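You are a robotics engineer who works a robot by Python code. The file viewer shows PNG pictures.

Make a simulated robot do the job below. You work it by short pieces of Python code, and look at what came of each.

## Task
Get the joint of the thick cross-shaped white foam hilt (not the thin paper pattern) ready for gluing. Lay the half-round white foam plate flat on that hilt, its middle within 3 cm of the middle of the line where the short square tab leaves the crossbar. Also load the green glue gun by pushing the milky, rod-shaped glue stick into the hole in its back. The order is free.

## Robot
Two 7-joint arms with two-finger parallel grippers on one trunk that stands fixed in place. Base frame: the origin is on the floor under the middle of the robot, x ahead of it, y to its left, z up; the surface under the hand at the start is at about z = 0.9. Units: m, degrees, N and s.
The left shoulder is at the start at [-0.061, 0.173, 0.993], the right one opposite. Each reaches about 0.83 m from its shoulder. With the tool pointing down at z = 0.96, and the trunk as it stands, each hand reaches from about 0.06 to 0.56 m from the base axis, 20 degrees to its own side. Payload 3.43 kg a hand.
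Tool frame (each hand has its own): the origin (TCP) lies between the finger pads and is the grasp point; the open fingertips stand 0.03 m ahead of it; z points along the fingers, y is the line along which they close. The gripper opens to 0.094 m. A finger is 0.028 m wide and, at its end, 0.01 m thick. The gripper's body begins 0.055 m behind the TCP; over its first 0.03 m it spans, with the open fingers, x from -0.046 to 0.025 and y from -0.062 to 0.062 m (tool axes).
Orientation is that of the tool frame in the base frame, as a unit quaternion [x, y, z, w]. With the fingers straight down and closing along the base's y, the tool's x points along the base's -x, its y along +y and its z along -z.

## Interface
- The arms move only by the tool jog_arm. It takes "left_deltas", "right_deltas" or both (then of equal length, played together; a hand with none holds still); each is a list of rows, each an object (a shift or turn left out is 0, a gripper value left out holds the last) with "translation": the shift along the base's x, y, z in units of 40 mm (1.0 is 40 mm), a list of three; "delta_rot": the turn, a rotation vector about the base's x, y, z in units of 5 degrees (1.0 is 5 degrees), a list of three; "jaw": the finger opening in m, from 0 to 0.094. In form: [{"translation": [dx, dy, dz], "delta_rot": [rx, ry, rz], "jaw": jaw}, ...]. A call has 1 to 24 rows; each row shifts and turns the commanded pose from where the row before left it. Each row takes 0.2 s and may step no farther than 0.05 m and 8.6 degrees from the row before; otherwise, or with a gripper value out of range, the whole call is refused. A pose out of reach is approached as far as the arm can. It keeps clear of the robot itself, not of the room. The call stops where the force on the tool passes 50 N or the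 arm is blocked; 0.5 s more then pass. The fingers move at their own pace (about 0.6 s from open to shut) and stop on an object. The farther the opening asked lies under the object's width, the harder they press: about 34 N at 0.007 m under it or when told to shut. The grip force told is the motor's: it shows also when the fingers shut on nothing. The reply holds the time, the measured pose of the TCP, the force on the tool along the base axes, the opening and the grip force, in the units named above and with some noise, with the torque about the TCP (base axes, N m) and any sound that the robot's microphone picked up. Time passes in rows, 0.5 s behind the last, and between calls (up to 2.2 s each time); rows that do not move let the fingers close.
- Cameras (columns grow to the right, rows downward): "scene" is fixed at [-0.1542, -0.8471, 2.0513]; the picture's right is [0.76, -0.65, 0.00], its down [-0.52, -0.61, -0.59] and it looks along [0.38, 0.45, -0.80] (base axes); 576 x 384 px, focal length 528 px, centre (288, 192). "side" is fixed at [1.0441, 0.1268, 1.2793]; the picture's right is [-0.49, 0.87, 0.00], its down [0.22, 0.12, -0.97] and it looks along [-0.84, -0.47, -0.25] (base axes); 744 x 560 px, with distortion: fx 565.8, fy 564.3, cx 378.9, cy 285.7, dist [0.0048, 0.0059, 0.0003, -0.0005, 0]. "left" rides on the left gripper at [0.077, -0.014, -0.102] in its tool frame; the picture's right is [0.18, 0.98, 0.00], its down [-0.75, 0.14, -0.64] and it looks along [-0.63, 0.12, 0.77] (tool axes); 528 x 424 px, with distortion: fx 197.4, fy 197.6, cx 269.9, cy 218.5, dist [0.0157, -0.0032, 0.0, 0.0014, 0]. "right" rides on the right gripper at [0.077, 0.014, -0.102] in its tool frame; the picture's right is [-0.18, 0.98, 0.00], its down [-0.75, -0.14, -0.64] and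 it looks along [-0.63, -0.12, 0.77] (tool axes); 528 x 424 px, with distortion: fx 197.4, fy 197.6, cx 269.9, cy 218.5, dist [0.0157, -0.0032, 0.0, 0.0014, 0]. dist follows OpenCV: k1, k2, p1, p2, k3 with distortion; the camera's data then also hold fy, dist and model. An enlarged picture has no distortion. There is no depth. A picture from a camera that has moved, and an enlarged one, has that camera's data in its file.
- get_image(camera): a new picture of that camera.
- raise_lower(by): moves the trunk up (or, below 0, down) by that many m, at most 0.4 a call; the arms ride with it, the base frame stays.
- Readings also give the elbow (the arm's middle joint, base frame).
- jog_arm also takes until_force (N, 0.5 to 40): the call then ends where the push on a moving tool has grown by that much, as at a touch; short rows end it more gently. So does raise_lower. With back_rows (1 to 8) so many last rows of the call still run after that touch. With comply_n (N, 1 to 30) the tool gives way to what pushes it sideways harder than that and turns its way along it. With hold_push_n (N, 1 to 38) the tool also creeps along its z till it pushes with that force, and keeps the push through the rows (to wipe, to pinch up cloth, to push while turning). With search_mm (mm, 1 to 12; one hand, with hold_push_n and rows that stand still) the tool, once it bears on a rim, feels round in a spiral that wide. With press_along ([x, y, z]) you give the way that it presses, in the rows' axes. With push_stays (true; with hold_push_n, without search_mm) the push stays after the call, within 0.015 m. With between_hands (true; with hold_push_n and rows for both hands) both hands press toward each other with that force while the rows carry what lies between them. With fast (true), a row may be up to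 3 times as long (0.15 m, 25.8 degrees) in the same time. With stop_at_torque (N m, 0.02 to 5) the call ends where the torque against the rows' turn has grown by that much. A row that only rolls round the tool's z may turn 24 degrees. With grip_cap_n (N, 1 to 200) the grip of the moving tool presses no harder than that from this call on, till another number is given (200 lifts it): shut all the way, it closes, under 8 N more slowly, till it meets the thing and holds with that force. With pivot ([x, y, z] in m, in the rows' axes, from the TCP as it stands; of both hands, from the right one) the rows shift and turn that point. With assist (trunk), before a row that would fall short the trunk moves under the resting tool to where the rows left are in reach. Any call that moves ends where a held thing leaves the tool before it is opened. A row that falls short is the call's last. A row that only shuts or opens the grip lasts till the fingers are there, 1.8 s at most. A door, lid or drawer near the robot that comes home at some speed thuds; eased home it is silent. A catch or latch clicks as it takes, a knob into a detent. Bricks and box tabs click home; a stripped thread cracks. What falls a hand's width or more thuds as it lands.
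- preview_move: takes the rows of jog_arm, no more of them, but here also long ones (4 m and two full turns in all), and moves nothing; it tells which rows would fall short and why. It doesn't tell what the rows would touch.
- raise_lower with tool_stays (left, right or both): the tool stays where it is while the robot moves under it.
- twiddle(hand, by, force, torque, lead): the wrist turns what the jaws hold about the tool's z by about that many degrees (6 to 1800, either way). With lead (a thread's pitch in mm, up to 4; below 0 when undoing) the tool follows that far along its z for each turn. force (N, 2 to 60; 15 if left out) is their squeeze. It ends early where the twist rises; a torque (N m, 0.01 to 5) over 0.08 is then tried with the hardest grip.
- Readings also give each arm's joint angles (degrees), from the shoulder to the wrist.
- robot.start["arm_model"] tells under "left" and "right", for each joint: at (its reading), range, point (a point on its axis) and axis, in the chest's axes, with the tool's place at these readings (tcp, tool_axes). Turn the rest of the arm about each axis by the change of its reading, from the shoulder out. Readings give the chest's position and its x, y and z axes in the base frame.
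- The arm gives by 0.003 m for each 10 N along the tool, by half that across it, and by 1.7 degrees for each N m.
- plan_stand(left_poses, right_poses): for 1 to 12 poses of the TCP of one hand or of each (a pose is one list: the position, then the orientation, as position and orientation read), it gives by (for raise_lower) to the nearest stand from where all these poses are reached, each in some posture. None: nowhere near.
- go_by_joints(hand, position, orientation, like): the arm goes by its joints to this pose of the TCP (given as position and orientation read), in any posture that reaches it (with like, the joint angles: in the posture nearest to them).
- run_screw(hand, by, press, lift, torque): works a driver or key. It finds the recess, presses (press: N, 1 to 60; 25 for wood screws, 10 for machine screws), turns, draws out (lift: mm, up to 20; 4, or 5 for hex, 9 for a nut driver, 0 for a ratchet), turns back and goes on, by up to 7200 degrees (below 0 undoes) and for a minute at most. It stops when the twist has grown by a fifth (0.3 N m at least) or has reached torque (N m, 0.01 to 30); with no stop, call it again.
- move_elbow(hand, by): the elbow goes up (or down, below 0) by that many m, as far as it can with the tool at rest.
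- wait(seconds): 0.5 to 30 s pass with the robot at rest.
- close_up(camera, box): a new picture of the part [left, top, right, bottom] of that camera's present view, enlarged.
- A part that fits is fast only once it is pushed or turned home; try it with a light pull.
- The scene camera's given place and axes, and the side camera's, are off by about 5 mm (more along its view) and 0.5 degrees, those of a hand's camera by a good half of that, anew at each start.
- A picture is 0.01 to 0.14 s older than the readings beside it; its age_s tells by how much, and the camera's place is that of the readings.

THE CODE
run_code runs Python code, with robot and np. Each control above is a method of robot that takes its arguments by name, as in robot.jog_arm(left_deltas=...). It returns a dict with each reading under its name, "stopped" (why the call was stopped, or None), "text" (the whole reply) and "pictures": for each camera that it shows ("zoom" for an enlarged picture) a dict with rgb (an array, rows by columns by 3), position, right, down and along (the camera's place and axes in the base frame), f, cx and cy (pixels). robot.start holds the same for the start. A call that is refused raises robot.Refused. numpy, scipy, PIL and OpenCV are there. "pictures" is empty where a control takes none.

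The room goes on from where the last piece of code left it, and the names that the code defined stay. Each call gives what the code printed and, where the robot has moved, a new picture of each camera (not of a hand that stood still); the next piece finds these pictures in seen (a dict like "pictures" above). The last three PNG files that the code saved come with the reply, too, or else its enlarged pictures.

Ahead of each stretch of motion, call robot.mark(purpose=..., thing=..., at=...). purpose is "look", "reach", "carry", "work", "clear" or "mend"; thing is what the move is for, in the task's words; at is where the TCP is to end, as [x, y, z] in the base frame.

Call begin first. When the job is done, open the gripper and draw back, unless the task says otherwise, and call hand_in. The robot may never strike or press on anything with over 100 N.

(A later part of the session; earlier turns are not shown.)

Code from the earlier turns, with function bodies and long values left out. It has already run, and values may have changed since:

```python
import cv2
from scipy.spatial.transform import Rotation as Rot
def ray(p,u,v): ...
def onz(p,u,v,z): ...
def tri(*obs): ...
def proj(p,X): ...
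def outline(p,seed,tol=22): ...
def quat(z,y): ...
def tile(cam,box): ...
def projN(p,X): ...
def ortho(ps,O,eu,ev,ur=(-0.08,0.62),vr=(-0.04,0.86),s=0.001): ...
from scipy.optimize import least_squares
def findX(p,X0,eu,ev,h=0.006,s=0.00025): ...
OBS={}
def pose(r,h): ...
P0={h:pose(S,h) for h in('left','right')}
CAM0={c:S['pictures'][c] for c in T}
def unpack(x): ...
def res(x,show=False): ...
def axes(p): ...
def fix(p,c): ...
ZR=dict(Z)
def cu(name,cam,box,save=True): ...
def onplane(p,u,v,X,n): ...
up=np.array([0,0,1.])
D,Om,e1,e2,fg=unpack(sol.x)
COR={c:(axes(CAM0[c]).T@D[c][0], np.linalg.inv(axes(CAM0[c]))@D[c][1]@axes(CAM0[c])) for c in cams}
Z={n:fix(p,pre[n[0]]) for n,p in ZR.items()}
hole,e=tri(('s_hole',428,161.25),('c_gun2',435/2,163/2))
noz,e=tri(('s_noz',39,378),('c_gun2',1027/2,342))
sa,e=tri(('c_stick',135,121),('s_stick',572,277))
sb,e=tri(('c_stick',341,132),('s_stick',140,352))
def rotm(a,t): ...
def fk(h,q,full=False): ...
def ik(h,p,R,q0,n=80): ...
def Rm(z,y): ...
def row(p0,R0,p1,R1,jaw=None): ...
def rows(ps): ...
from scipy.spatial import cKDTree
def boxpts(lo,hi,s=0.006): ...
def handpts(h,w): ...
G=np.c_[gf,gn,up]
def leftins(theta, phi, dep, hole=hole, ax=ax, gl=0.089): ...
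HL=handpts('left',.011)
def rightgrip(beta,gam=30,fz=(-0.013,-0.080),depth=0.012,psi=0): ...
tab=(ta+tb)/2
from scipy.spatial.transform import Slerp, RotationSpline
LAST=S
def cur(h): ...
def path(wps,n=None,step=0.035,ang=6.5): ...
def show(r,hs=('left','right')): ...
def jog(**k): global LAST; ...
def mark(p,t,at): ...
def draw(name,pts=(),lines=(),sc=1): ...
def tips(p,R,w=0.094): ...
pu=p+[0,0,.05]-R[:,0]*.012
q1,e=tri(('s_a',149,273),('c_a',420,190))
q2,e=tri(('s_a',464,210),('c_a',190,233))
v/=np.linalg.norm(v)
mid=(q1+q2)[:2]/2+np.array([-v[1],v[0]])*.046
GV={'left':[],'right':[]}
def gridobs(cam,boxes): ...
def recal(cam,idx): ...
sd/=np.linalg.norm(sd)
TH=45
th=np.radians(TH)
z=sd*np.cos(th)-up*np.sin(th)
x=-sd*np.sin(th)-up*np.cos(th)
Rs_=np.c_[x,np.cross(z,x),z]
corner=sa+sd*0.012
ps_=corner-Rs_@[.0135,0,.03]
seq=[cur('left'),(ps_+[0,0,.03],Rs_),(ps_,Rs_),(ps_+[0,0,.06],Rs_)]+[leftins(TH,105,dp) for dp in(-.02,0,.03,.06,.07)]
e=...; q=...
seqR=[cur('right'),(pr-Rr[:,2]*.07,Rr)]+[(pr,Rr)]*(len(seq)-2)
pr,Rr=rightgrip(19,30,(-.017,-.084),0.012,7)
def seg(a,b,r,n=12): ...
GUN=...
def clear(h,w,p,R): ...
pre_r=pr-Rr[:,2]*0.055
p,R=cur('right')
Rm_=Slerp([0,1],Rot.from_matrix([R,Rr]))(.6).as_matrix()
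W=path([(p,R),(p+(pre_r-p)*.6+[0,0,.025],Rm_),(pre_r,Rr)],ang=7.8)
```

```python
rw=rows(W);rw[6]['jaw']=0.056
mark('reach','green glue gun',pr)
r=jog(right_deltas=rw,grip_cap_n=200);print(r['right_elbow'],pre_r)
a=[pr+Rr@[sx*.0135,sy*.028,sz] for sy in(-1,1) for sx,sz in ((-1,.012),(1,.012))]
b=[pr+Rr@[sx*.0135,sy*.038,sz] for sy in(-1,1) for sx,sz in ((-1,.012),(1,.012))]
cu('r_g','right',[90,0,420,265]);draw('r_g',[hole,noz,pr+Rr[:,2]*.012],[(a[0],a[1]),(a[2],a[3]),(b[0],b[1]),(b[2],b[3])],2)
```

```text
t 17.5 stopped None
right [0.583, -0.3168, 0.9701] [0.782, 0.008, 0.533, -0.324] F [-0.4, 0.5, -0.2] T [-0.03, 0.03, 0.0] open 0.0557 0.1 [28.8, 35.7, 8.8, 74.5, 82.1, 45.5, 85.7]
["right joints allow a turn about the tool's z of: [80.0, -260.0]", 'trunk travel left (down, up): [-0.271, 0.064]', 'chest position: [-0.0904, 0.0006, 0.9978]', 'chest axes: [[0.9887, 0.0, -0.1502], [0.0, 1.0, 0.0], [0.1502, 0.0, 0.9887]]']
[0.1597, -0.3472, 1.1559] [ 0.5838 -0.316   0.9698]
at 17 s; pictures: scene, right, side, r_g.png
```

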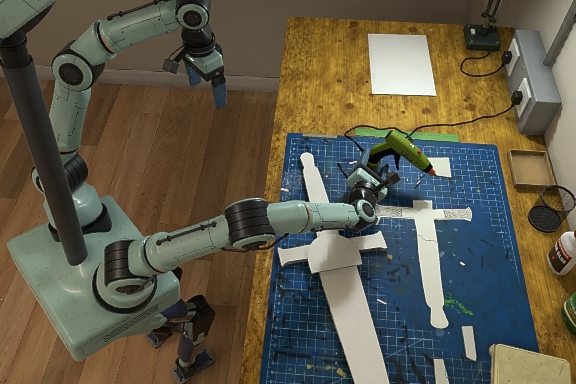

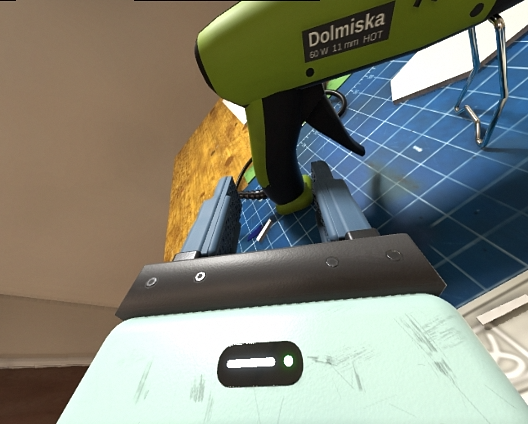

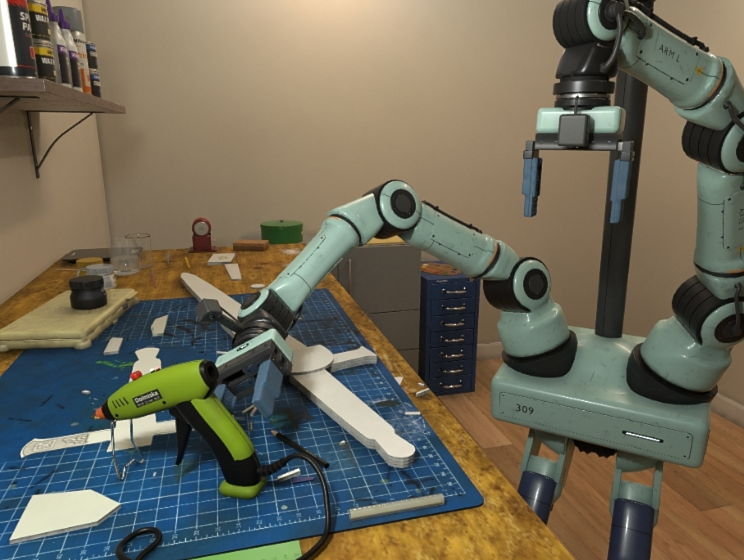

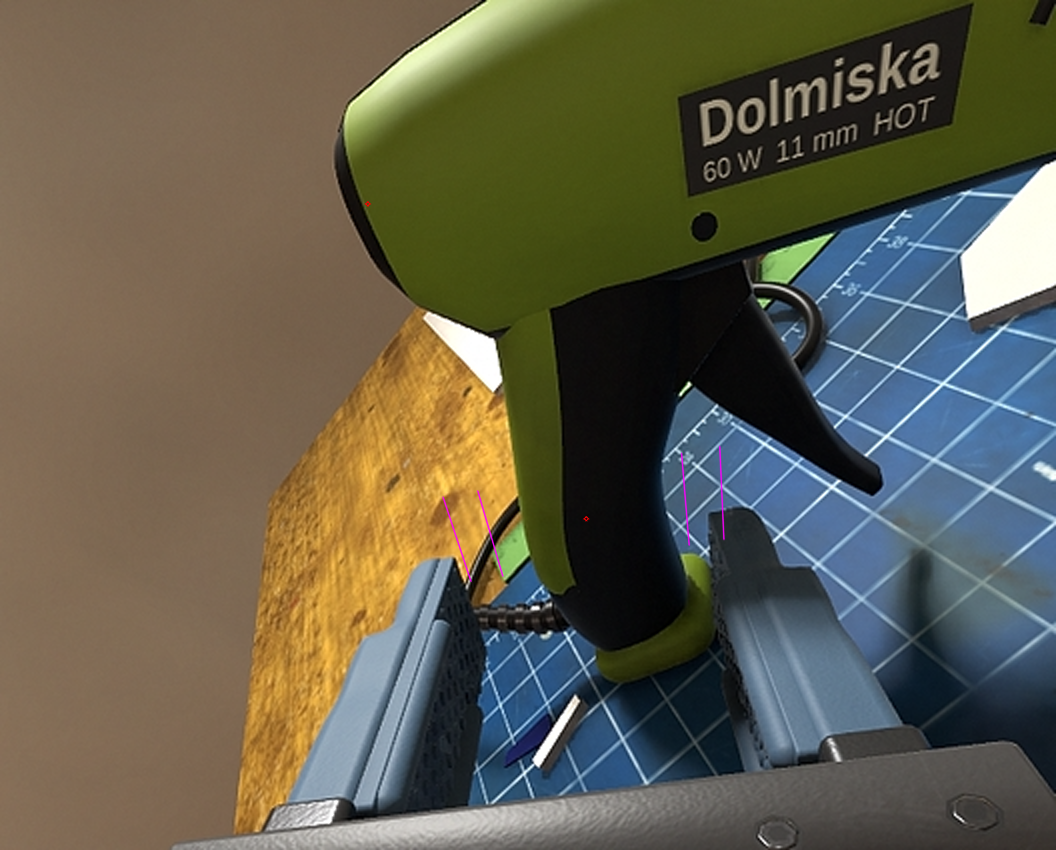

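```python
pr2=pr+Rr[:,1]*0.0016
r=jog(right_deltas=rows(path([cur('right'),(pr2,Rr)],n=6)),until_force=4);print(pr2)
cu('r_g0','right',[130,40,420,273]);
if r['stopped'] is None:
    jog(right_deltas=[{'jaw':0.046},{'jaw':0.040},{'jaw':0.028},{}])
cu('s_g','side',[80,330,340,530]);draw('s_g',[hole,noz])
cu('r_g','right',[130,40,420,273]);
```

```text
t 20.2 stopped None
right [0.6293, -0.2882, 0.9556] [0.782, 0.009, 0.532, -0.325] F [-0.8, 0.5, 0.1] T [-0.01, 0.0, 0.01] open 0.0557 0.1 [23.2, 44.1, 8.0, 62.6, 78.9, 42.1, 91.1]
["right joints allow a turn about the tool's z of: [80.0, -330.0]", 'trunk travel left (down, up): [-0.271, 0.064]', 'chest position: [-0.0904, 0.0006, 0.9978]', 'chest axes: [[0.9886, 0.0, -0.1503], [0.0, 1.0, 0.0], [0.1503, 0.0, 0.9886]]']
[ 0.6299 -0.2889  0.9567]
t 21.6 stopped None
right [0.6296, -0.288, 0.9554] [0.782, 0.009, 0.531, -0.325] F [-0.4, 0.6, -0.4] T [0.03, 0.04, -0.03] open 0.0419 33.3 [23.1, 44.1, 8.0, 62.6, 78.8, 42.0, 91.3]
["right joints allow a turn about the tool's z of: [80.0, -330.0]", 'trunk travel left (down, up): [-0.271, 0.064]', 'chest position: [-0.0903, 0.0005, 0.9978]', 'chest axes: [[0.9886, 0.0, -0.1504], [0.0, 1.0, 0.0001], [0.1504, -0.0001, 0.9886]]']
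at 22 s; pictures: scene, right, side, r_g0.png, s_g.png, r_g.png
```

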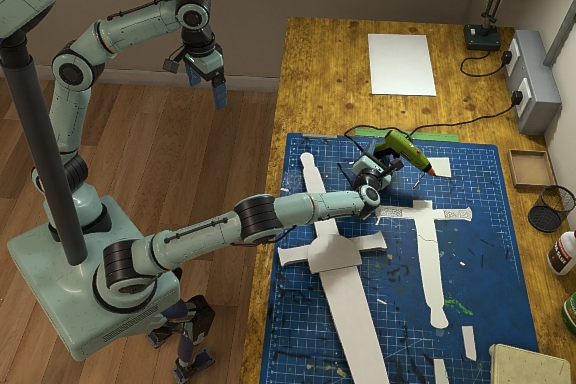

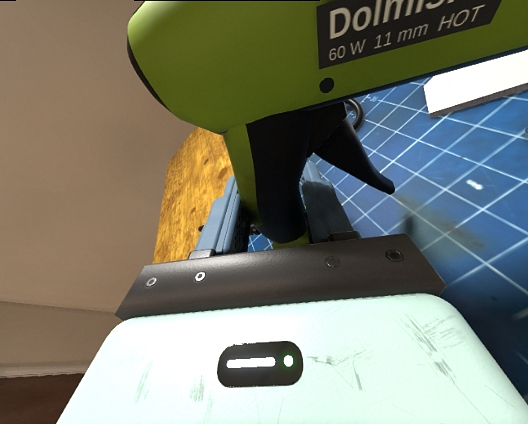

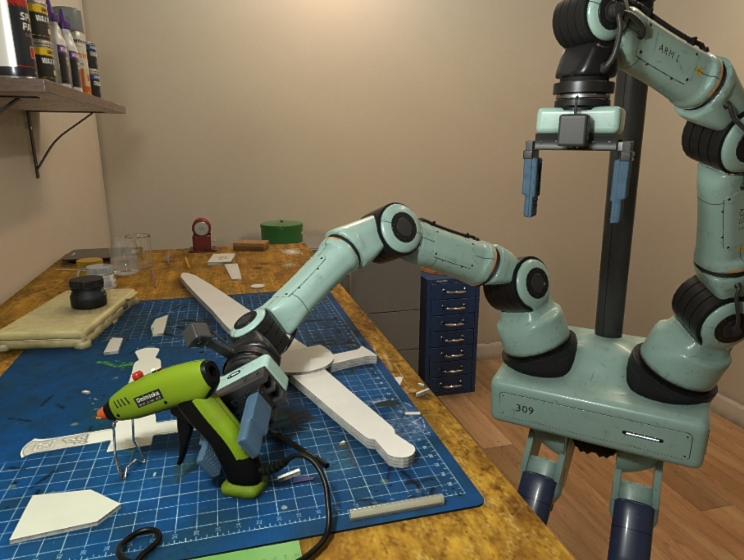

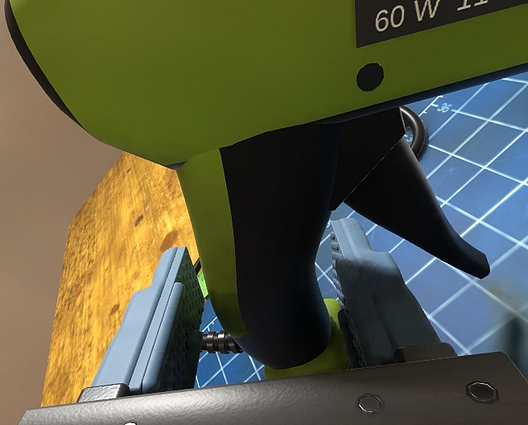

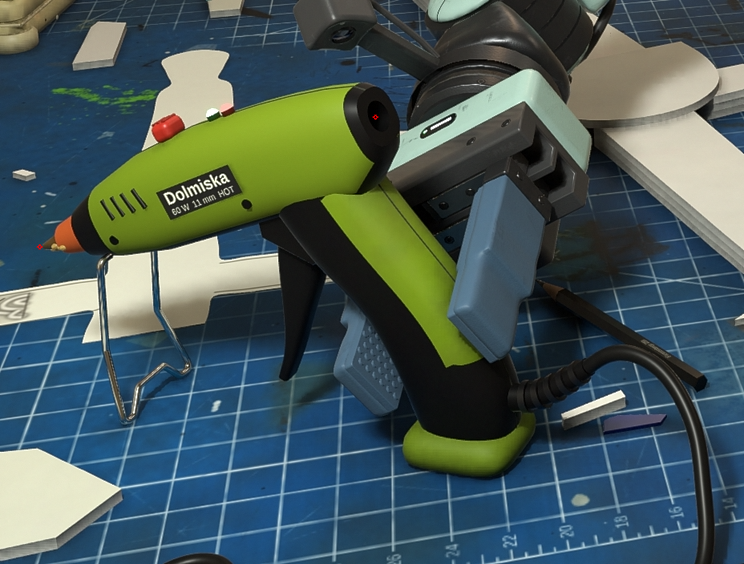

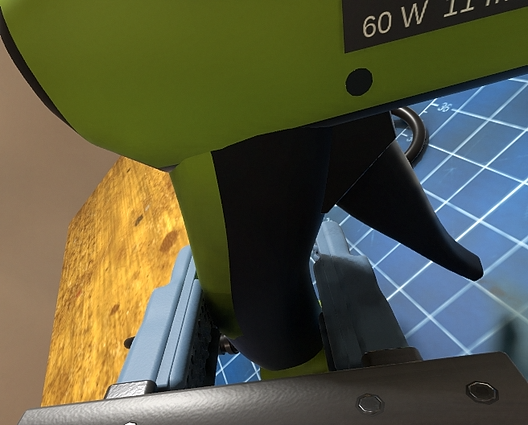

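```python
p,R=cur('left');pre_l=ps_+[0,0,.02]
Rm_=Slerp([0,1],Rot.from_matrix([R,Rs_]))(.8).as_matrix()
W=path([(p,R),(p+(pre_l-p)*.8+[0,0,.02],Rm_),(pre_l,Rs_)],step=.04,ang=7);print(len(W))
print([float((handpts('left',.04)@w[1].T+w[0])[:,2].min().round(3)) for w in W])
rw=rows(W);rw[3]['jaw']=0.034
pv=robot.preview_move(left_deltas=rw)['text'];print(pv)
if 'every row' in pv:
    mark('reach','glue stick',ps_)
    jog(left_deltas=rw);print(pre_l,Rot.from_matrix(Rs_).as_quat())
    cu('s_k','side',[330,425,490,545]);draw('s_k',tips(*cur('left'),LAST['left_opening'])+[sa,sb])
    cu('l_k','left',[170,120,370,281]);draw('l_k',tips(*cur('left'),LAST['left_opening'])+[sa,sb],[],2)
```

```text
13
[1.18, 1.172, 1.154, 1.132, 1.109, 1.085, 1.06, 1.036, 1.01, 0.985, 0.958, 0.935, 0.923]
every row is in reach
t 24.6 stopped None
left [0.5524, -0.0693, 0.9549] [0.353, 0.854, -0.146, 0.353] F [-0.4, -0.6, 0.8] T [-0.01, 0.03, 0.04] open 0.0338 0.0 [-17.1, 42.0, 7.9, 73.4, -9.7, 24.3, -26.1]
["left joints allow a turn about the tool's z of: [180.0, -240.0]", 'trunk travel left (down, up): [-0.271, 0.064]', 'chest position: [-0.0903, 0.0006, 0.9979]', 'chest axes: [[0.9886, 0.0, -0.1504], [0.0, 1.0, 0.0], [0.1504, 0.0, 0.9886]]']
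[ 0.5519 -0.069   0.9543] [ 0.3513  0.8545 -0.1455  0.3539]
at 25 s; pictures: scene, left, side, s_k.png, l_k.png
```

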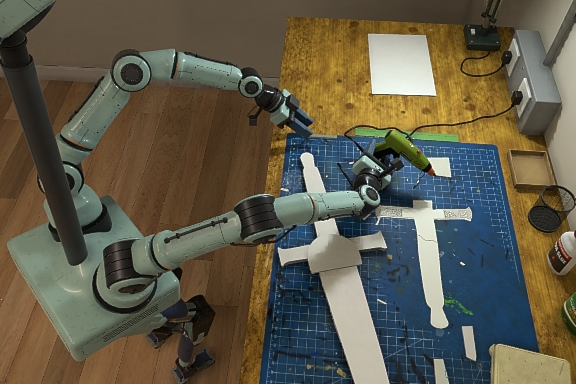

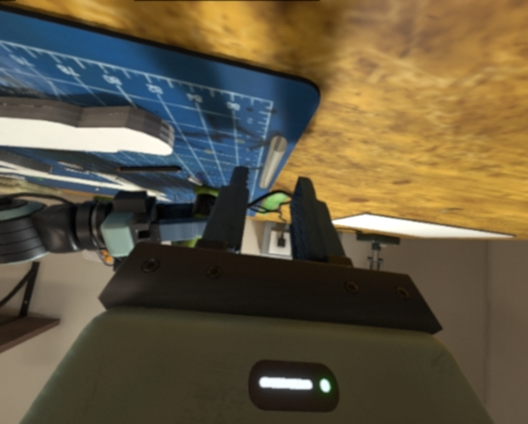

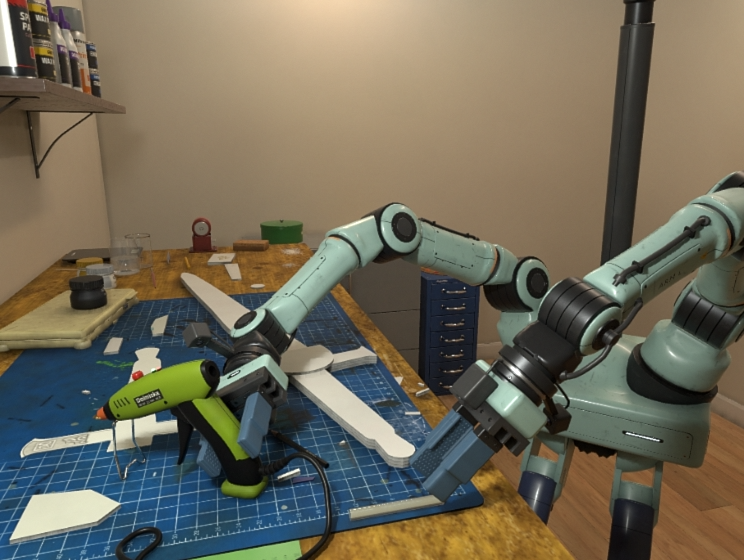

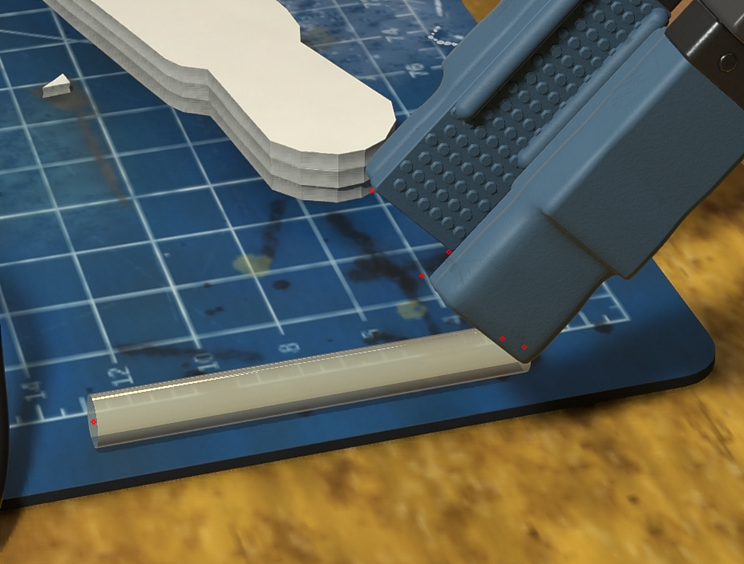

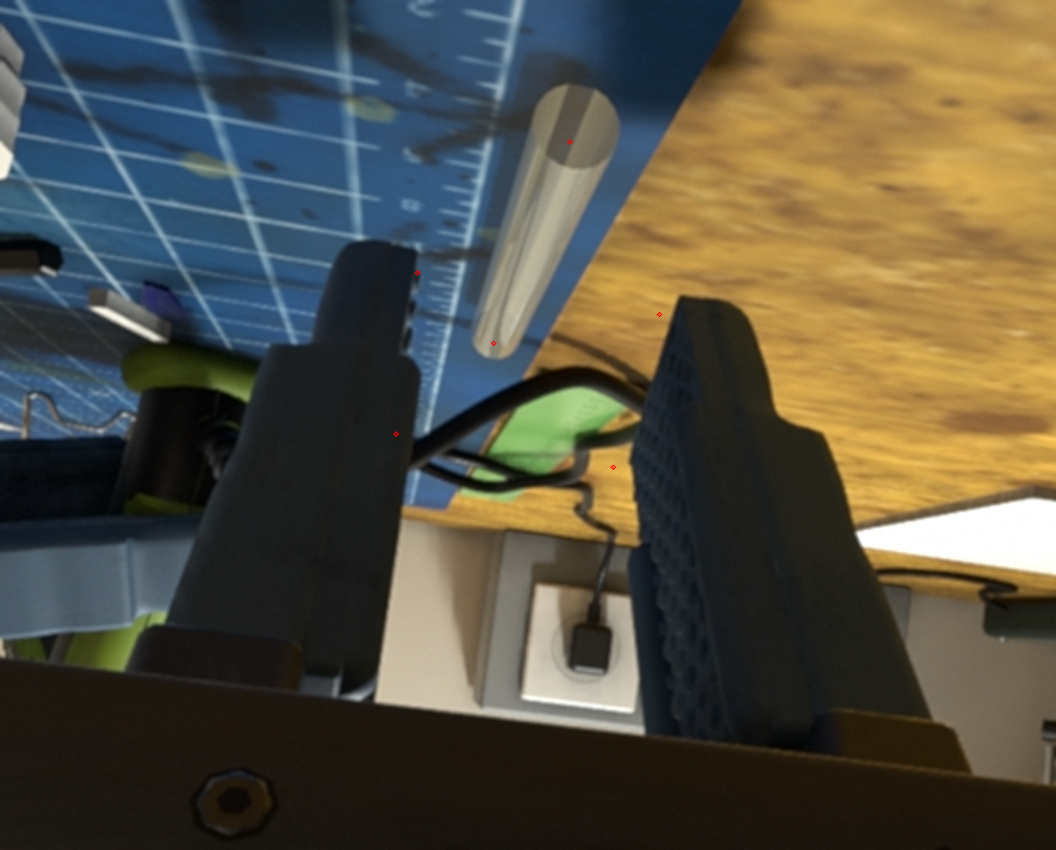

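```python
def rel(p,pose_):
    t,R=pose_;return R.T@(p['position']-t),Rot.from_matrix(R.T@axes(p)).as_rotvec(degrees=True)
print(rel(CAM0['left'],P0['left']));print(rel(ZR['l_k'],cur('left')));print(rel(seen['left'],cur('left')))
for i in range(3):print(rel(robot.get_image(camera='left')['pictures']['left'],cur('left')))
print(rel(CAM0['right'],P0['right']));print(rel(ZR['r_g'],cur('right')))
print(fk('left',LAST['left_joint angles'])[0],cur('left')[0])
print({k:v for k,v in ZR['l_k'].items() if k!='rgb'},COR['left'])
cu('c_k','scene',[270,100,366,164]);draw('c_k',tips(*cur('left'),LAST['left_opening'])+[sa,sb],[],2)
draw('l_fing',tips(*P0['left']),[],2)
```

```text
(array([ 0.0755, -0.0156, -0.1008]), array([-33.1196, -27.535 ,  75.9871]))
(array([ 0.0793, -0.0152, -0.1015]), array([-33.2698, -27.5298,  75.8829]))
(array([ 0.0793, -0.0152, -0.1015]), array([-33.2698, -27.5298,  75.8829]))
(array([ 0.0793, -0.0152, -0.1015]), array([-33.2698, -27.5298,  75.8829]))
(array([ 0.0793, -0.0152, -0.1015]), array([-33.2698, -27.5298,  75.8829]))
(array([ 0.0793, -0.0152, -0.1015]), array([-33.2698, -27.5298,  75.8829]))
(array([ 0.0786,  0.0155, -0.1017]), array([-28.9542, -34.9471,  96.1039]))
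(array([ 0.0773,  0.0137, -0.1019]), array([-29.0594, -34.7359,  95.9235]))
[ 0.5518 -0.0695  0.9546] [ 0.5524 -0.0693  0.9549]
{'position': array([0.4512, 0.0102, 0.9708]), 'right': array([ 0.6006,  0.7888, -0.1305]), 'down': array([0.1572, 0.0436, 0.9866]), 'along': array([ 0.7839, -0.613 , -0.0977]), 'f': 522.9, 'cx': 264.2, 'cy': 259.6, 'age_s': 0.036} (array([ 0.001 , -0.0013,  0.0008]), array([[ 1.    ,  0.0011,  0.0004],
       [-0.0011,  1.    , -0.0032],
       [-0.0004,  0.0031,  1.    ]]))
at 25 s; pictures: c_k.png, l_fing.png
```

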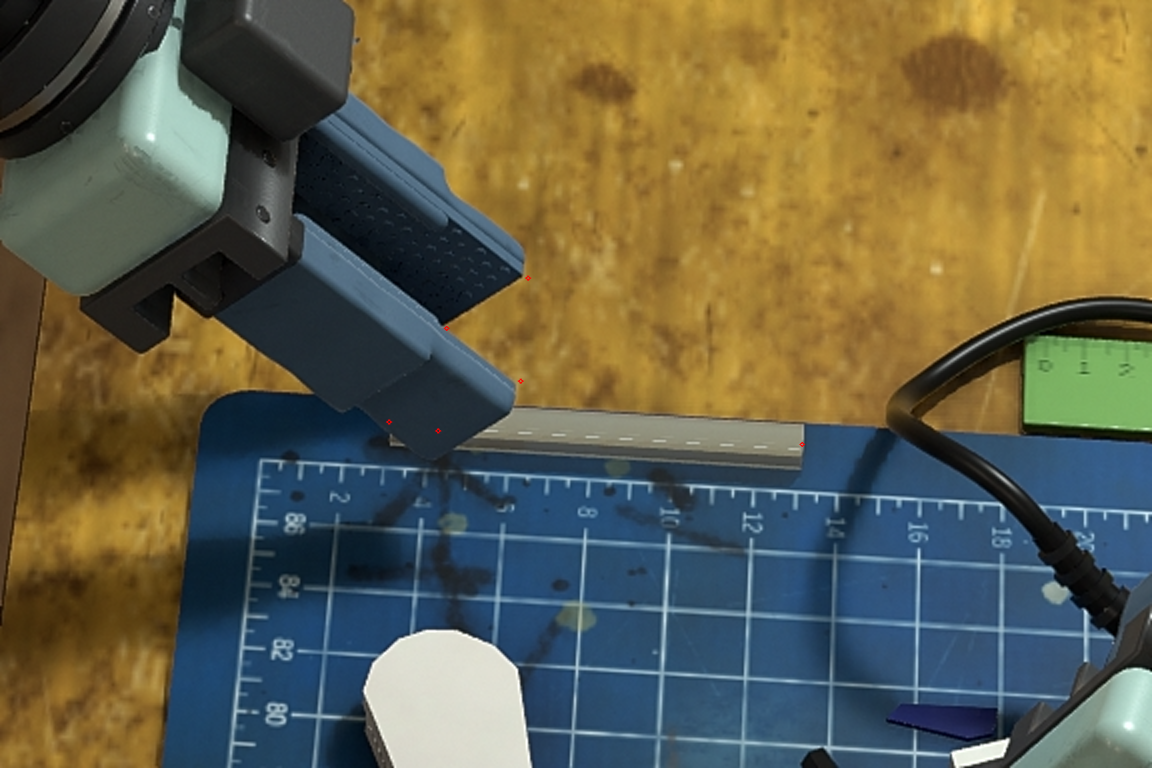

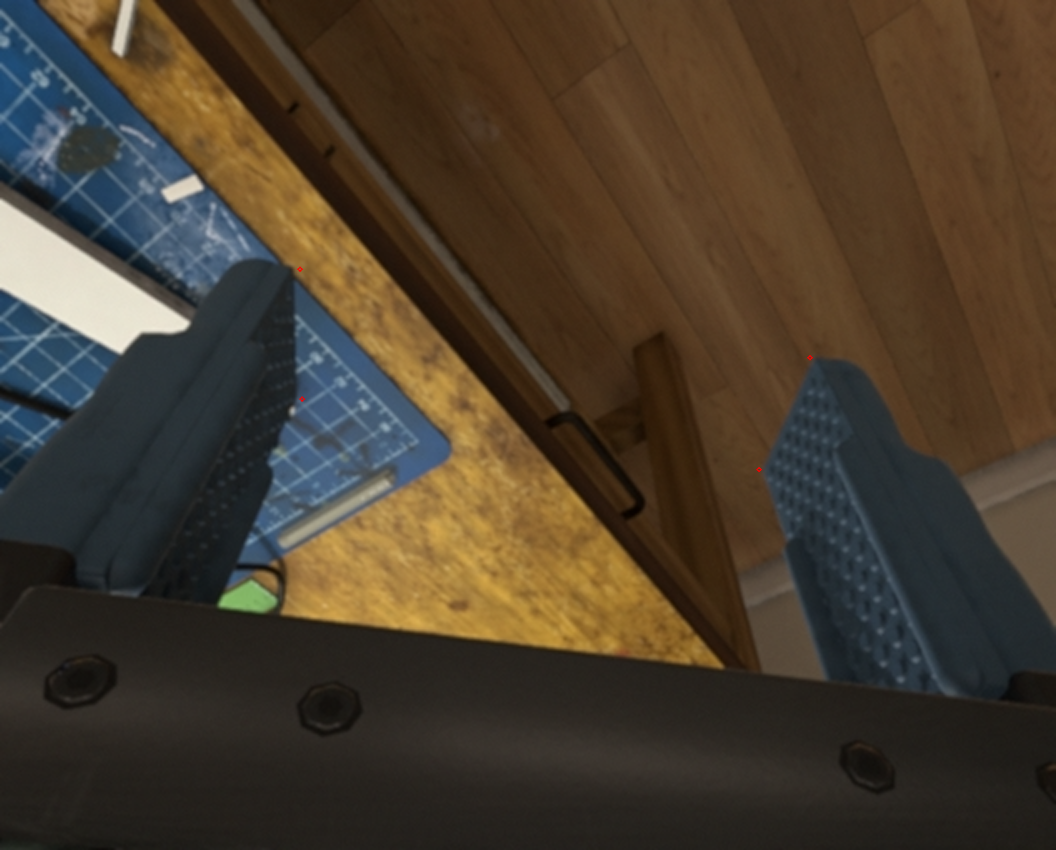

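```python
MOUNT={}
for h in('left','right'):
    t,R=P0[h];MOUNT[h]=(R.T@(CAM0[h]['position']+D[h][0]-t),R.T@D[h][1]@axes(CAM0[h]))
fix0=fix
def fix(p,c):
    if c not in MOUNT:return fix0(p,c)
    t,R=cur(c);q=dict(p);q['position']=t+R@MOUNT[c][0];q['right'],q['down'],q['along']=(R@MOUNT[c][1]).T;return q
print(proj(fix(ZR['l_k'],'left'),sa)*2,proj(fix(ZR['l_k'],'left'),sb)*2)
tgt=ps_-[0,0,.0003]
r=jog(left_deltas=rows(path([(pre_l,Rs_),(tgt,Rs_)],n=5)),until_force=4);print(tgt)
cu('s_k','side',[330,440,490,560]);draw('s_k',tips(*cur('left'),LAST['left_opening'])+[sa,sb])
cu('l_k','left',[170,120,370,281]);draw('l_k',tips(*cur('left'),LAST['left_opening'])+[sa,sb],[],2)
```

```text
[582.0439 117.3783] [500.5632 332.8322]
t 26.1 stopped None
left [0.5531, -0.0706, 0.9342] [0.351, 0.855, -0.146, 0.353] F [0.3, -0.6, 1.4] T [-0.02, -0.03, 0.0] open 0.0338 0.0 [-16.0, 43.5, 8.3, 74.5, -9.8, 21.7, -26.8]
["left joints allow a turn about the tool's z of: [180.0, -250.0]", 'trunk travel left (down, up): [-0.271, 0.064]', 'chest position: [-0.0903, 0.0005, 0.9979]', 'chest axes: [[0.9886, 0.0, -0.1503], [0.0, 1.0, 0.0001], [0.1503, -0.0001, 0.9886]]']
[ 0.5519 -0.069   0.934 ]
at 26 s; pictures: scene, left, side, s_k.png, l_k.png
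```

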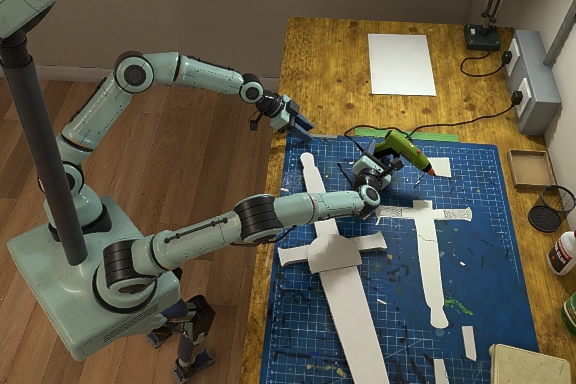

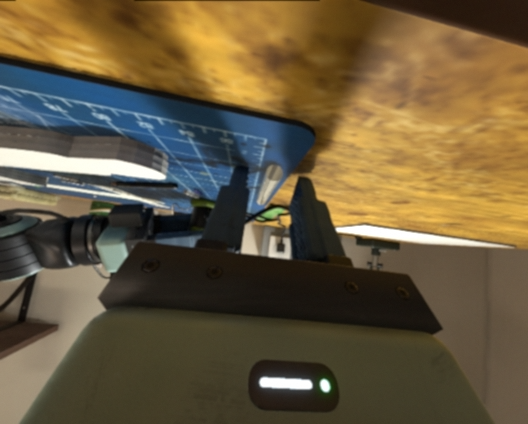

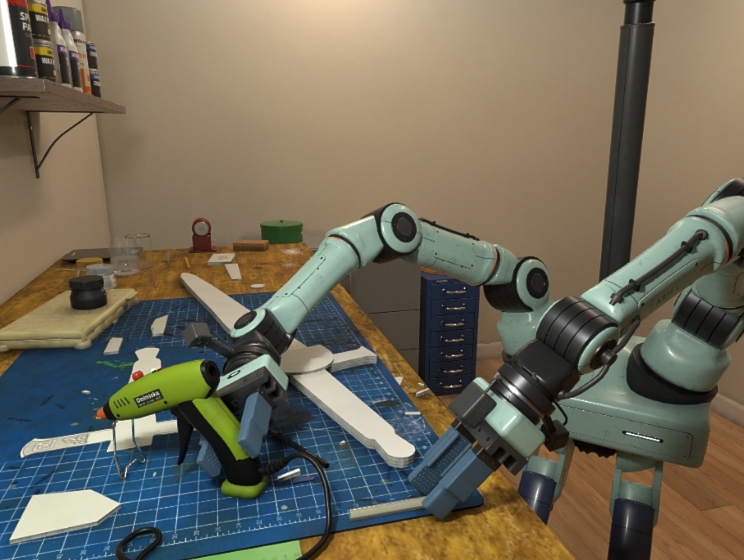

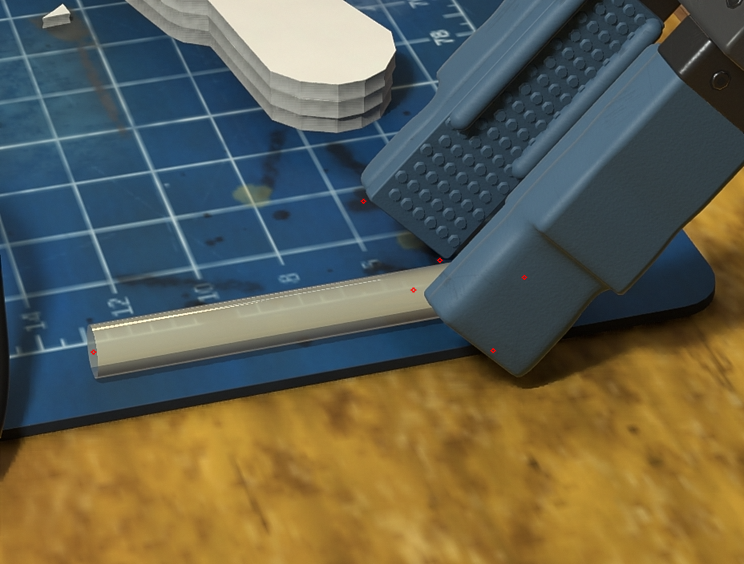

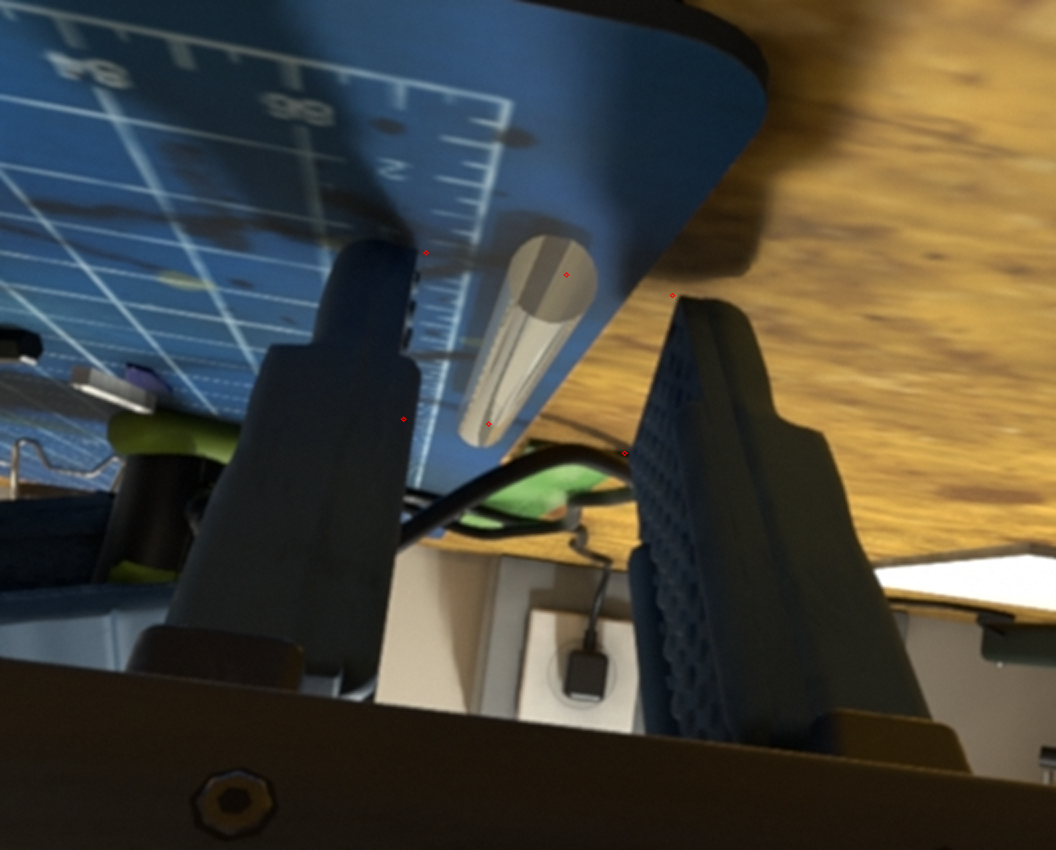

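```python
jog(left_deltas=[{'jaw':0.02},{'jaw':0.0},{}])
print(fk('left',LAST['left_joint angles'])[0])
cu('s_k','side',[330,440,490,560]);draw('s_k',tips(*cur('left'),LAST['left_opening'])+[sa,sb])
cu('l_k0','left',[210,135,330,231]);
cu('s_h','side',[140,345,264,438],False);cu('s_n','side',[85,355,209,448],False);cu('c_h','scene',[352,120,448,184],False)
def track(a,b,u,v,h=25,s=30):
    A=Z[a]['rgb'];B=Z[b]['rgb'];u0,v0=int(u),int(v)
    g=lambda I:cv2.copyMakeBorder((I/255.).astype(np.float32)**.5,80,80,80,80,cv2.BORDER_REPLICATE)
    A=g(A);B=g(B);u0+=80;v0+=80
    m=cv2.matchTemplate(B[v0-h-s:v0+h+s+1,u0-h-s:u0+h+s+1],A[v0-h:v0+h+1,u0-h:u0+h+1],cv2.TM_CCOEFF_NORMED)
    j,i=np.unravel_index(m[1:-1,1:-1].argmax(),(2*s-1,2*s-1));i+=1;j+=1
    sp=lambda l,c,r:.5*(l-r)/(l-2*c+r)
    return b,u+i-s+sp(*m[j,i-1:i+2]),v+j-s+sp(*m[j-1:j+2,i])
h2,e=tri(track('s_hole','s_h',428,161.25,38),track('c_gun2','c_h',435/2,163/2,14));print(h2,e,h2-hole)
n2,e=tri(track('s_noz','s_n',39,378,18),track('c_gun2','c_h',1027/2,342,8));print(n2,e,n2-noz)
L0,_=tri(('s_noz',402,90),('c_gun2',365,158.5));L1,e=tri(track('s_noz','s_n',402,90,16),track('c_gun2','c_h',365,158.5,9));print(L1-L0,e)
draw('c_h',[h2,n2,L1],[],2)
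```

```text
t 27.1 stopped None
left [0.5532, -0.0703, 0.9342] [0.352, 0.853, -0.147, 0.355] F [0.0, 0.5, 2.8] T [-0.03, -0.03, 0.01] open 0.0096 34.1 [-15.9, 43.5, 8.3, 74.6, -9.8, 21.4, -26.9]
["left joints allow a turn about the tool's z of: [180.0, -250.0]", 'trunk travel left (down, up): [-0.271, 0.064]', 'chest position: [-0.0904, 0.0006, 0.9978]', 'chest axes: [[0.9886, 0.0, -0.1503], [0.0, 1.0, 0.0], [0.1503, 0.0, 0.9886]]']
[ 0.5531 -0.069   0.934 ]
[ 0.6431 -0.2964  1.0392] [0.0004 0.0004] [-0.0009  0.0014  0.0004]
[ 0.6869 -0.4461  0.9655] [0.0004 0.0004] [-0.001   0.0016 -0.0003]
[-0.0006  0.0015  0.0003] [0.0001 0.0001]
at 27 s; pictures: scene, left, side, s_k.png, l_k0.png, c_h.png
```

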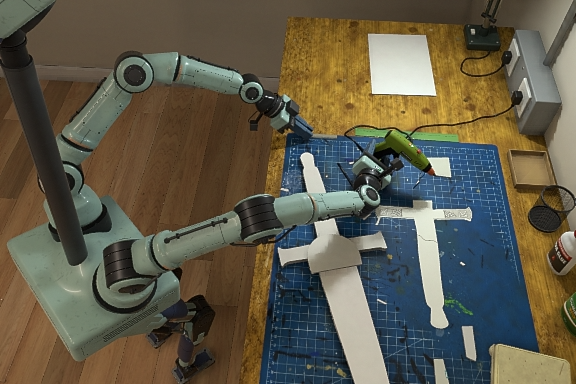

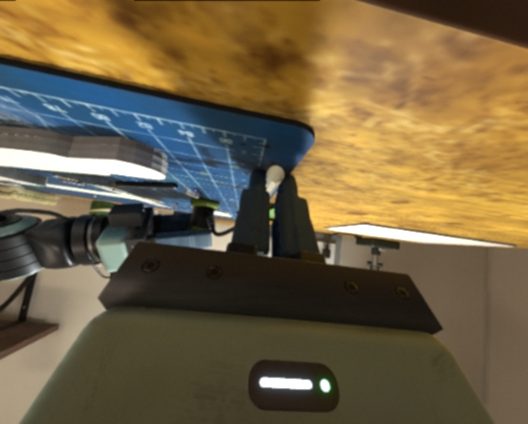

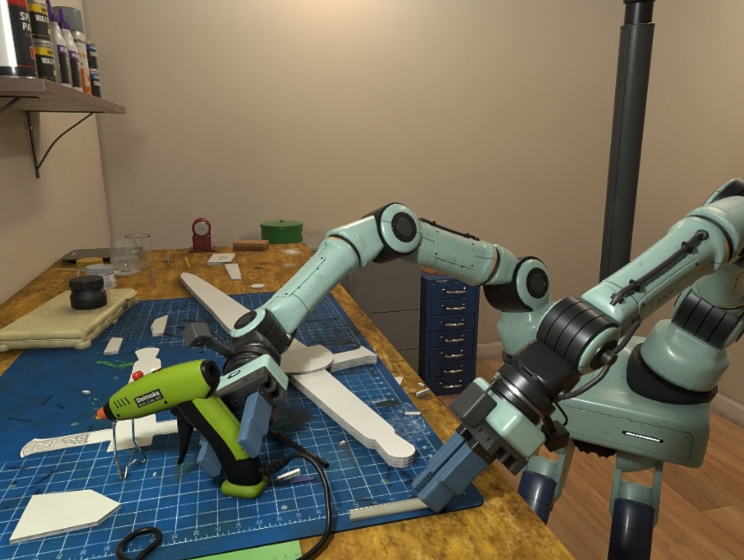

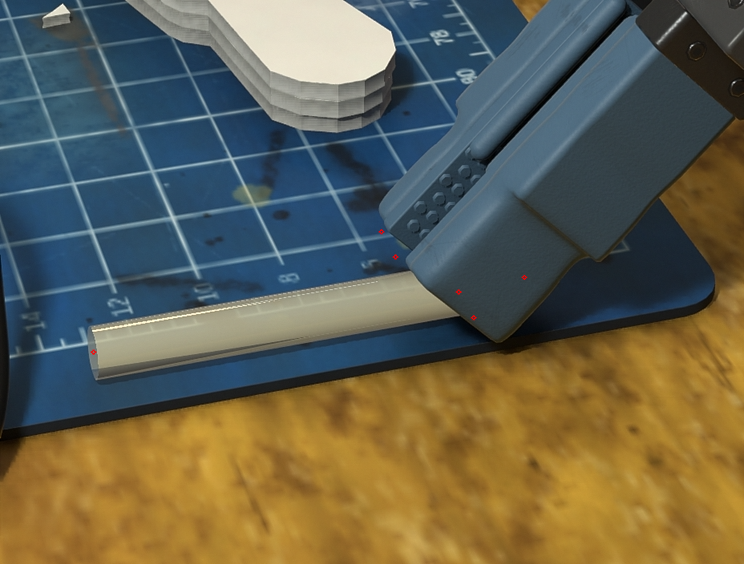

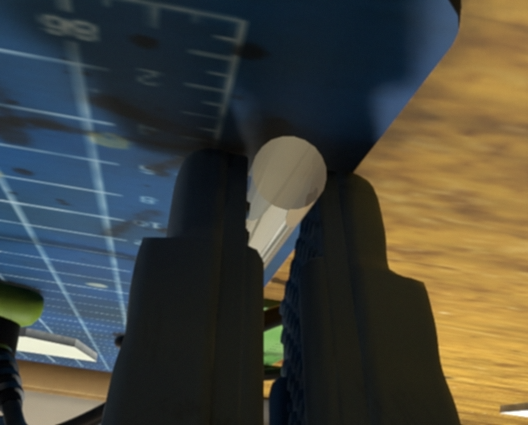

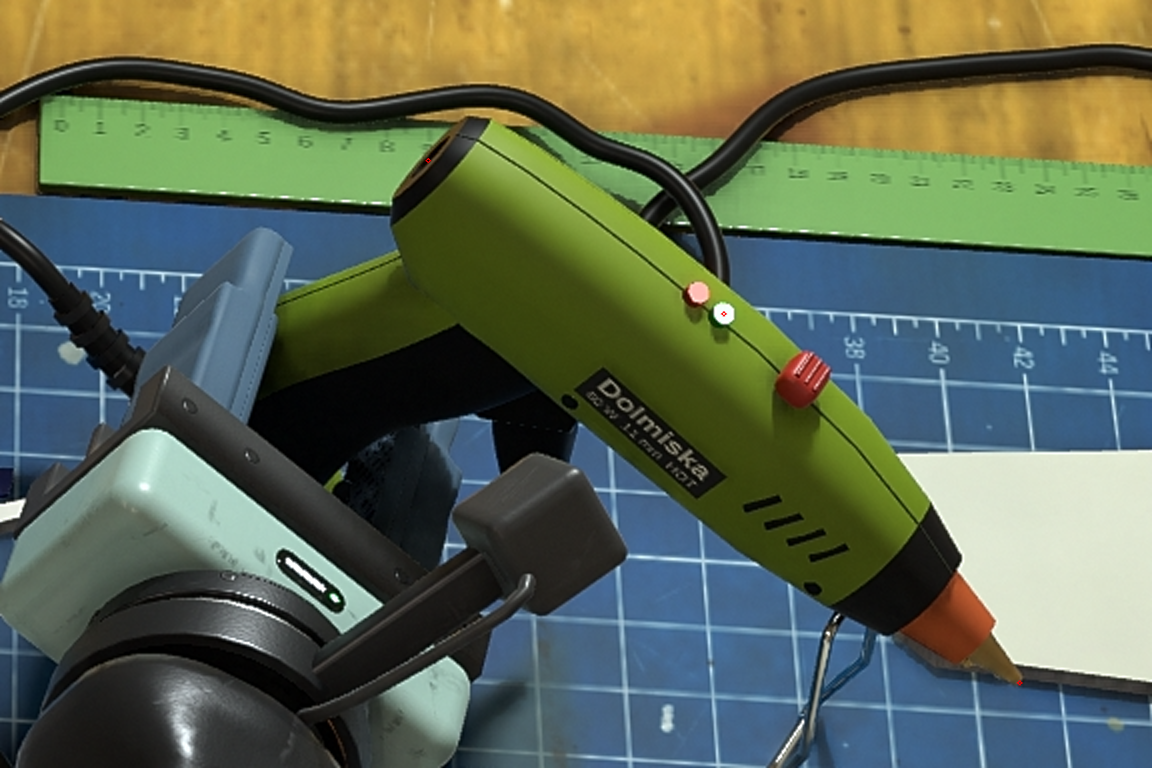

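```python
pL,RL=fk('left',LAST['left_joint angles']);pL=(pL+cur('left')[0])/2;RL=cur('left')[1]
tipT=RL.T@(sb-pL);tailT=RL.T@(sa-pL);tipT[1]=tailT[1]=0;print(tipT,tailT)
ax2=n2-h2;ax2/=np.linalg.norm(ax2)
def ins(phi,dep):
    a=tipT-tailT;a/=np.linalg.norm(a);b=np.array([0,0,1.]);b-=a*(a@b);b/=np.linalg.norm(b)
    n=np.cross(up,ax2);n/=np.linalg.norm(n);u=np.cross(ax2,n);ph=np.radians(phi);w=-u*np.cos(ph)+n*np.sin(ph)
    R=np.c_[ax2,w,np.cross(ax2,w)]@np.c_[a,b,np.cross(a,b)].T
    return h2+ax2*dep-R@tipT,R
tr=cKDTree(handpts('right',.042)@cur('right')[1].T+cur('right')[0])
def carry(phi):
    e=ins(phi,-.014);sl=Slerp([0,1],Rot.from_matrix([RL,e[1]]))
    return path([(pL,RL),(pL+[0,0,.04],RL),(pL+(e[0]-pL)*[.35,.35,.75],sl(.55).as_matrix()),(e[0]-ax2*.022,sl(.97).as_matrix()),e],step=.022,ang=7.5)
for phi in (92,98,104,110,116):
    W=carry(phi);q=LAST['left_joint angles']
    for w in W:q,e=ik('left',*w,q)
    print(phi,len(W))
    for dp in (0,.02,.04,.055,.07):
        w=ins(phi,dp);q,e=ik('left',*w,q);pp_,RR,pts,axs=fk('left',q,True)
        J=np.vstack([np.cross(axs,pp_-pts).T,0.3*axs.T])
        print('  ',dp,q.round(0),round(e,4),'smin',np.linalg.svd(J)[1][-1].round(3),'clr',tr.query(HL@w[1].T+w[0])[0].min().round(3))
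```

```text
[-0.0514  0.      0.0883] [0.0197 0.     0.0171]
92 20
   0 [-51.  57. -29.  54. -63.   5. -43.] 0.0 smin 0.025 clr 0.071
   0.02 [-48.  60. -22.  48. -62.   9. -48.] 0.0001 smin 0.026 clr 0.057
   0.04 [-45.  65. -16.  40. -61.  13. -54.] 0.0001 smin 0.027 clr 0.042
   0.055 [-43.  70.  -9.  31. -58.  17. -61.] 0.0 smin 0.023 clr 0.032
   0.07 [-41.  79.   1.  13. -53.  24. -77.] 0.0015 smin 0.0 clr 0.023
98 20
   0 [-60.  64. -55.  59. -51.  -9. -38.] 0.0 smin 0.031 clr 0.072
   0.02 [-57.  66. -50.  53. -54.  -6. -37.] 0.0001 smin 0.025 clr 0.058
   0.04 [-53.  67. -40.  46. -60.   0. -38.] 0.0 smin 0.018 clr 0.043
   0.055 [-48.  69. -29.  39. -63.   6. -45.] 0.0001 smin 0.018 clr 0.032
   0.07 [-44.  73. -16.  29. -62.  11. -56.] 0.0001 smin 0.016 clr 0.022
104 21
   0 [-64.  70. -68.  62. -37. -19. -45.] 0.0 smin 0.051 clr 0.072
   0.02 [-61.  72. -66.  56. -37. -16. -43.] 0.0001 smin 0.044 clr 0.058
   0.04 [-59.  74. -63.  50. -40. -12. -42.] 0.0 smin 0.034 clr 0.044
   0.055 [-56.  75. -59.  44. -44.  -8. -40.] 0.0001 smin 0.026 clr 0.034
   0.07 [-52.  76. -49.  36. -51.  -3. -40.] 0.0001 smin 0.015 clr 0.023
110 22
   0 [-64.  74. -74.  64. -27. -27. -51.] 0.0 smin 0.067 clr 0.072
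   0.02 [-62.  76. -73.  58. -26. -23. -51.] 0.0 smin 0.06 clr 0.057
   0.04 [-60.  78. -72.  52. -26. -20. -50.] 0.0001 smin 0.052 clr 0.046
   0.055 [-58.  80. -71.  46. -27. -17. -49.] 0.0001 smin 0.043 clr 0.035
   0.07 [-55.  81. -69.  40. -29. -13. -47.] 0.0 smin 0.032 clr 0.021
116 23
   0 [-64.  77. -78.  65. -20. -33. -58.] 0.0 smin 0.081 clr 0.072
   0.02 [-62.  79. -77.  59. -18. -30. -58.] 0.0 smin 0.074 clr 0.057
   0.04 [-60.  81. -77.  53. -17. -26. -57.] 0.0 smin 0.066 clr 0.045
   0.055 [-58.  83. -76.  48. -17. -23. -57.] 0.0 smin 0.058 clr 0.034
   0.07 [-55.  84. -76.  42. -17. -19. -57.] 0.0001 smin 0.048 clr 0.02
at 27 s; pictures: none, as the robot has not moved
```

```python
PHI=110;W=carry(PHI)
cordx=seg([-125,10,-105],[-130,60,-130],5)
ok=True
for w in W:
    St=np.array([w[0]+w[1]@(tailT+(tipT-tailT)*u) for u in np.linspace(0,1,15)])
    ds=min(np.linalg.norm(St-c,axis=1).min()-r-.0055 for c,r in GUN['cord']+cordx)
    c=clear('left',.011,*w);dh=tr.query(HL@w[1].T+w[0])[0].min();dsh=tr.query(St)[0].min()-.0055
    tip=St[-1]-h2
    print(c['minz'],c['cord'],c['barrel'],round(ds,3),round(dh,3),round(dsh,3),'tip',round(tip@ax2,3),np.linalg.norm(np.cross(tip,ax2)).round(3))
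    ok&=(dh>.03)and(dsh>.01)and(tip@ax2<-.01)and ds>.005
pv=robot.preview_move(left_deltas=rows(W+[ins(PHI,.03),ins(PHI,.068)]))['text'];print(pv,ok)
if ok and 'every row' in pv:
    mark('carry','glue stick',W[-1][0])
    jog(left_deltas=rows(W));print(W[-1][0],fk('left',LAST['left_joint angles'])[0])
    cu('s_i','side',[180,300,340,420]);cu('c_i','scene',[332,90,428,154],False);draw('c_i',[],[],2);cu('l_i','left',[210,135,330,231])
```

```text
0.903 0.086 0.225 0.024 0.161 0.108 tip -0.085 0.187
0.912 0.085 0.222 0.021 0.16 0.105 tip -0.089 0.178
0.931 0.087 0.215 0.022 0.157 0.101 tip -0.097 0.162
0.946 0.091 0.21 0.029 0.157 0.099 tip -0.104 0.147
0.955 0.094 0.207 0.034 0.157 0.097 tip -0.107 0.136
0.964 0.095 0.203 0.039 0.155 0.095 tip -0.108 0.125
0.971 0.096 0.199 0.043 0.153 0.092 tip -0.107 0.115
0.978 0.096 0.193 0.047 0.15 0.088 tip -0.104 0.106
0.984 0.095 0.187 0.049 0.146 0.085 tip -0.101 0.097
0.991 0.094 0.181 0.051 0.141 0.081 tip -0.096 0.088
0.997 0.094 0.174 0.052 0.137 0.077 tip -0.092 0.08
1.005 0.094 0.166 0.054 0.133 0.072 tip -0.087 0.071
1.013 0.095 0.159 0.058 0.13 0.068 tip -0.083 0.063
1.019 0.097 0.152 0.064 0.127 0.065 tip -0.079 0.053
1.026 0.1 0.145 0.071 0.125 0.063 tip -0.075 0.043
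1.032 0.103 0.138 0.079 0.122 0.063 tip -0.071 0.033
1.034 0.106 0.131 0.087 0.119 0.064 tip -0.065 0.023
1.037 0.108 0.123 0.095 0.115 0.065 tip -0.058 0.014
1.038 0.11 0.113 0.102 0.11 0.065 tip -0.049 0.006
1.037 0.11 0.102 0.107 0.102 0.065 tip -0.038 0.0
1.032 0.105 0.087 0.108 0.091 0.061 tip -0.023 0.001
1.027 0.1 0.078 0.107 0.083 0.059 tip -0.014 0.0
every row is in reach True
t 31.8 stopped None
left [0.5891, -0.2028, 1.0782] [0.713, 0.172, 0.481, 0.481] F [0.2, -0.1, 0.3] T [0.01, 0.0, -0.03] open 0.0095 33.8 [-65.7, 72.5, -75.2, 67.4, -25.8, -28.8, -52.8]
["left joints allow a turn about the tool's z of: [190.0, -360.0]", 'trunk travel left (down, up): [-0.271, 0.064]', 'chest position: [-0.0902, 0.0005, 0.9979]', 'chest axes: [[0.9886, 0.0, -0.1504], [0.0, 1.0, 0.0001], [0.1504, -0.0001, 0.9886]]']
[ 0.5898 -0.2018  1.0793] [ 0.5893 -0.2011  1.079 ]
at 32 s; pictures: scene, left, side, s_i.png, c_i.png, l_i.png
```

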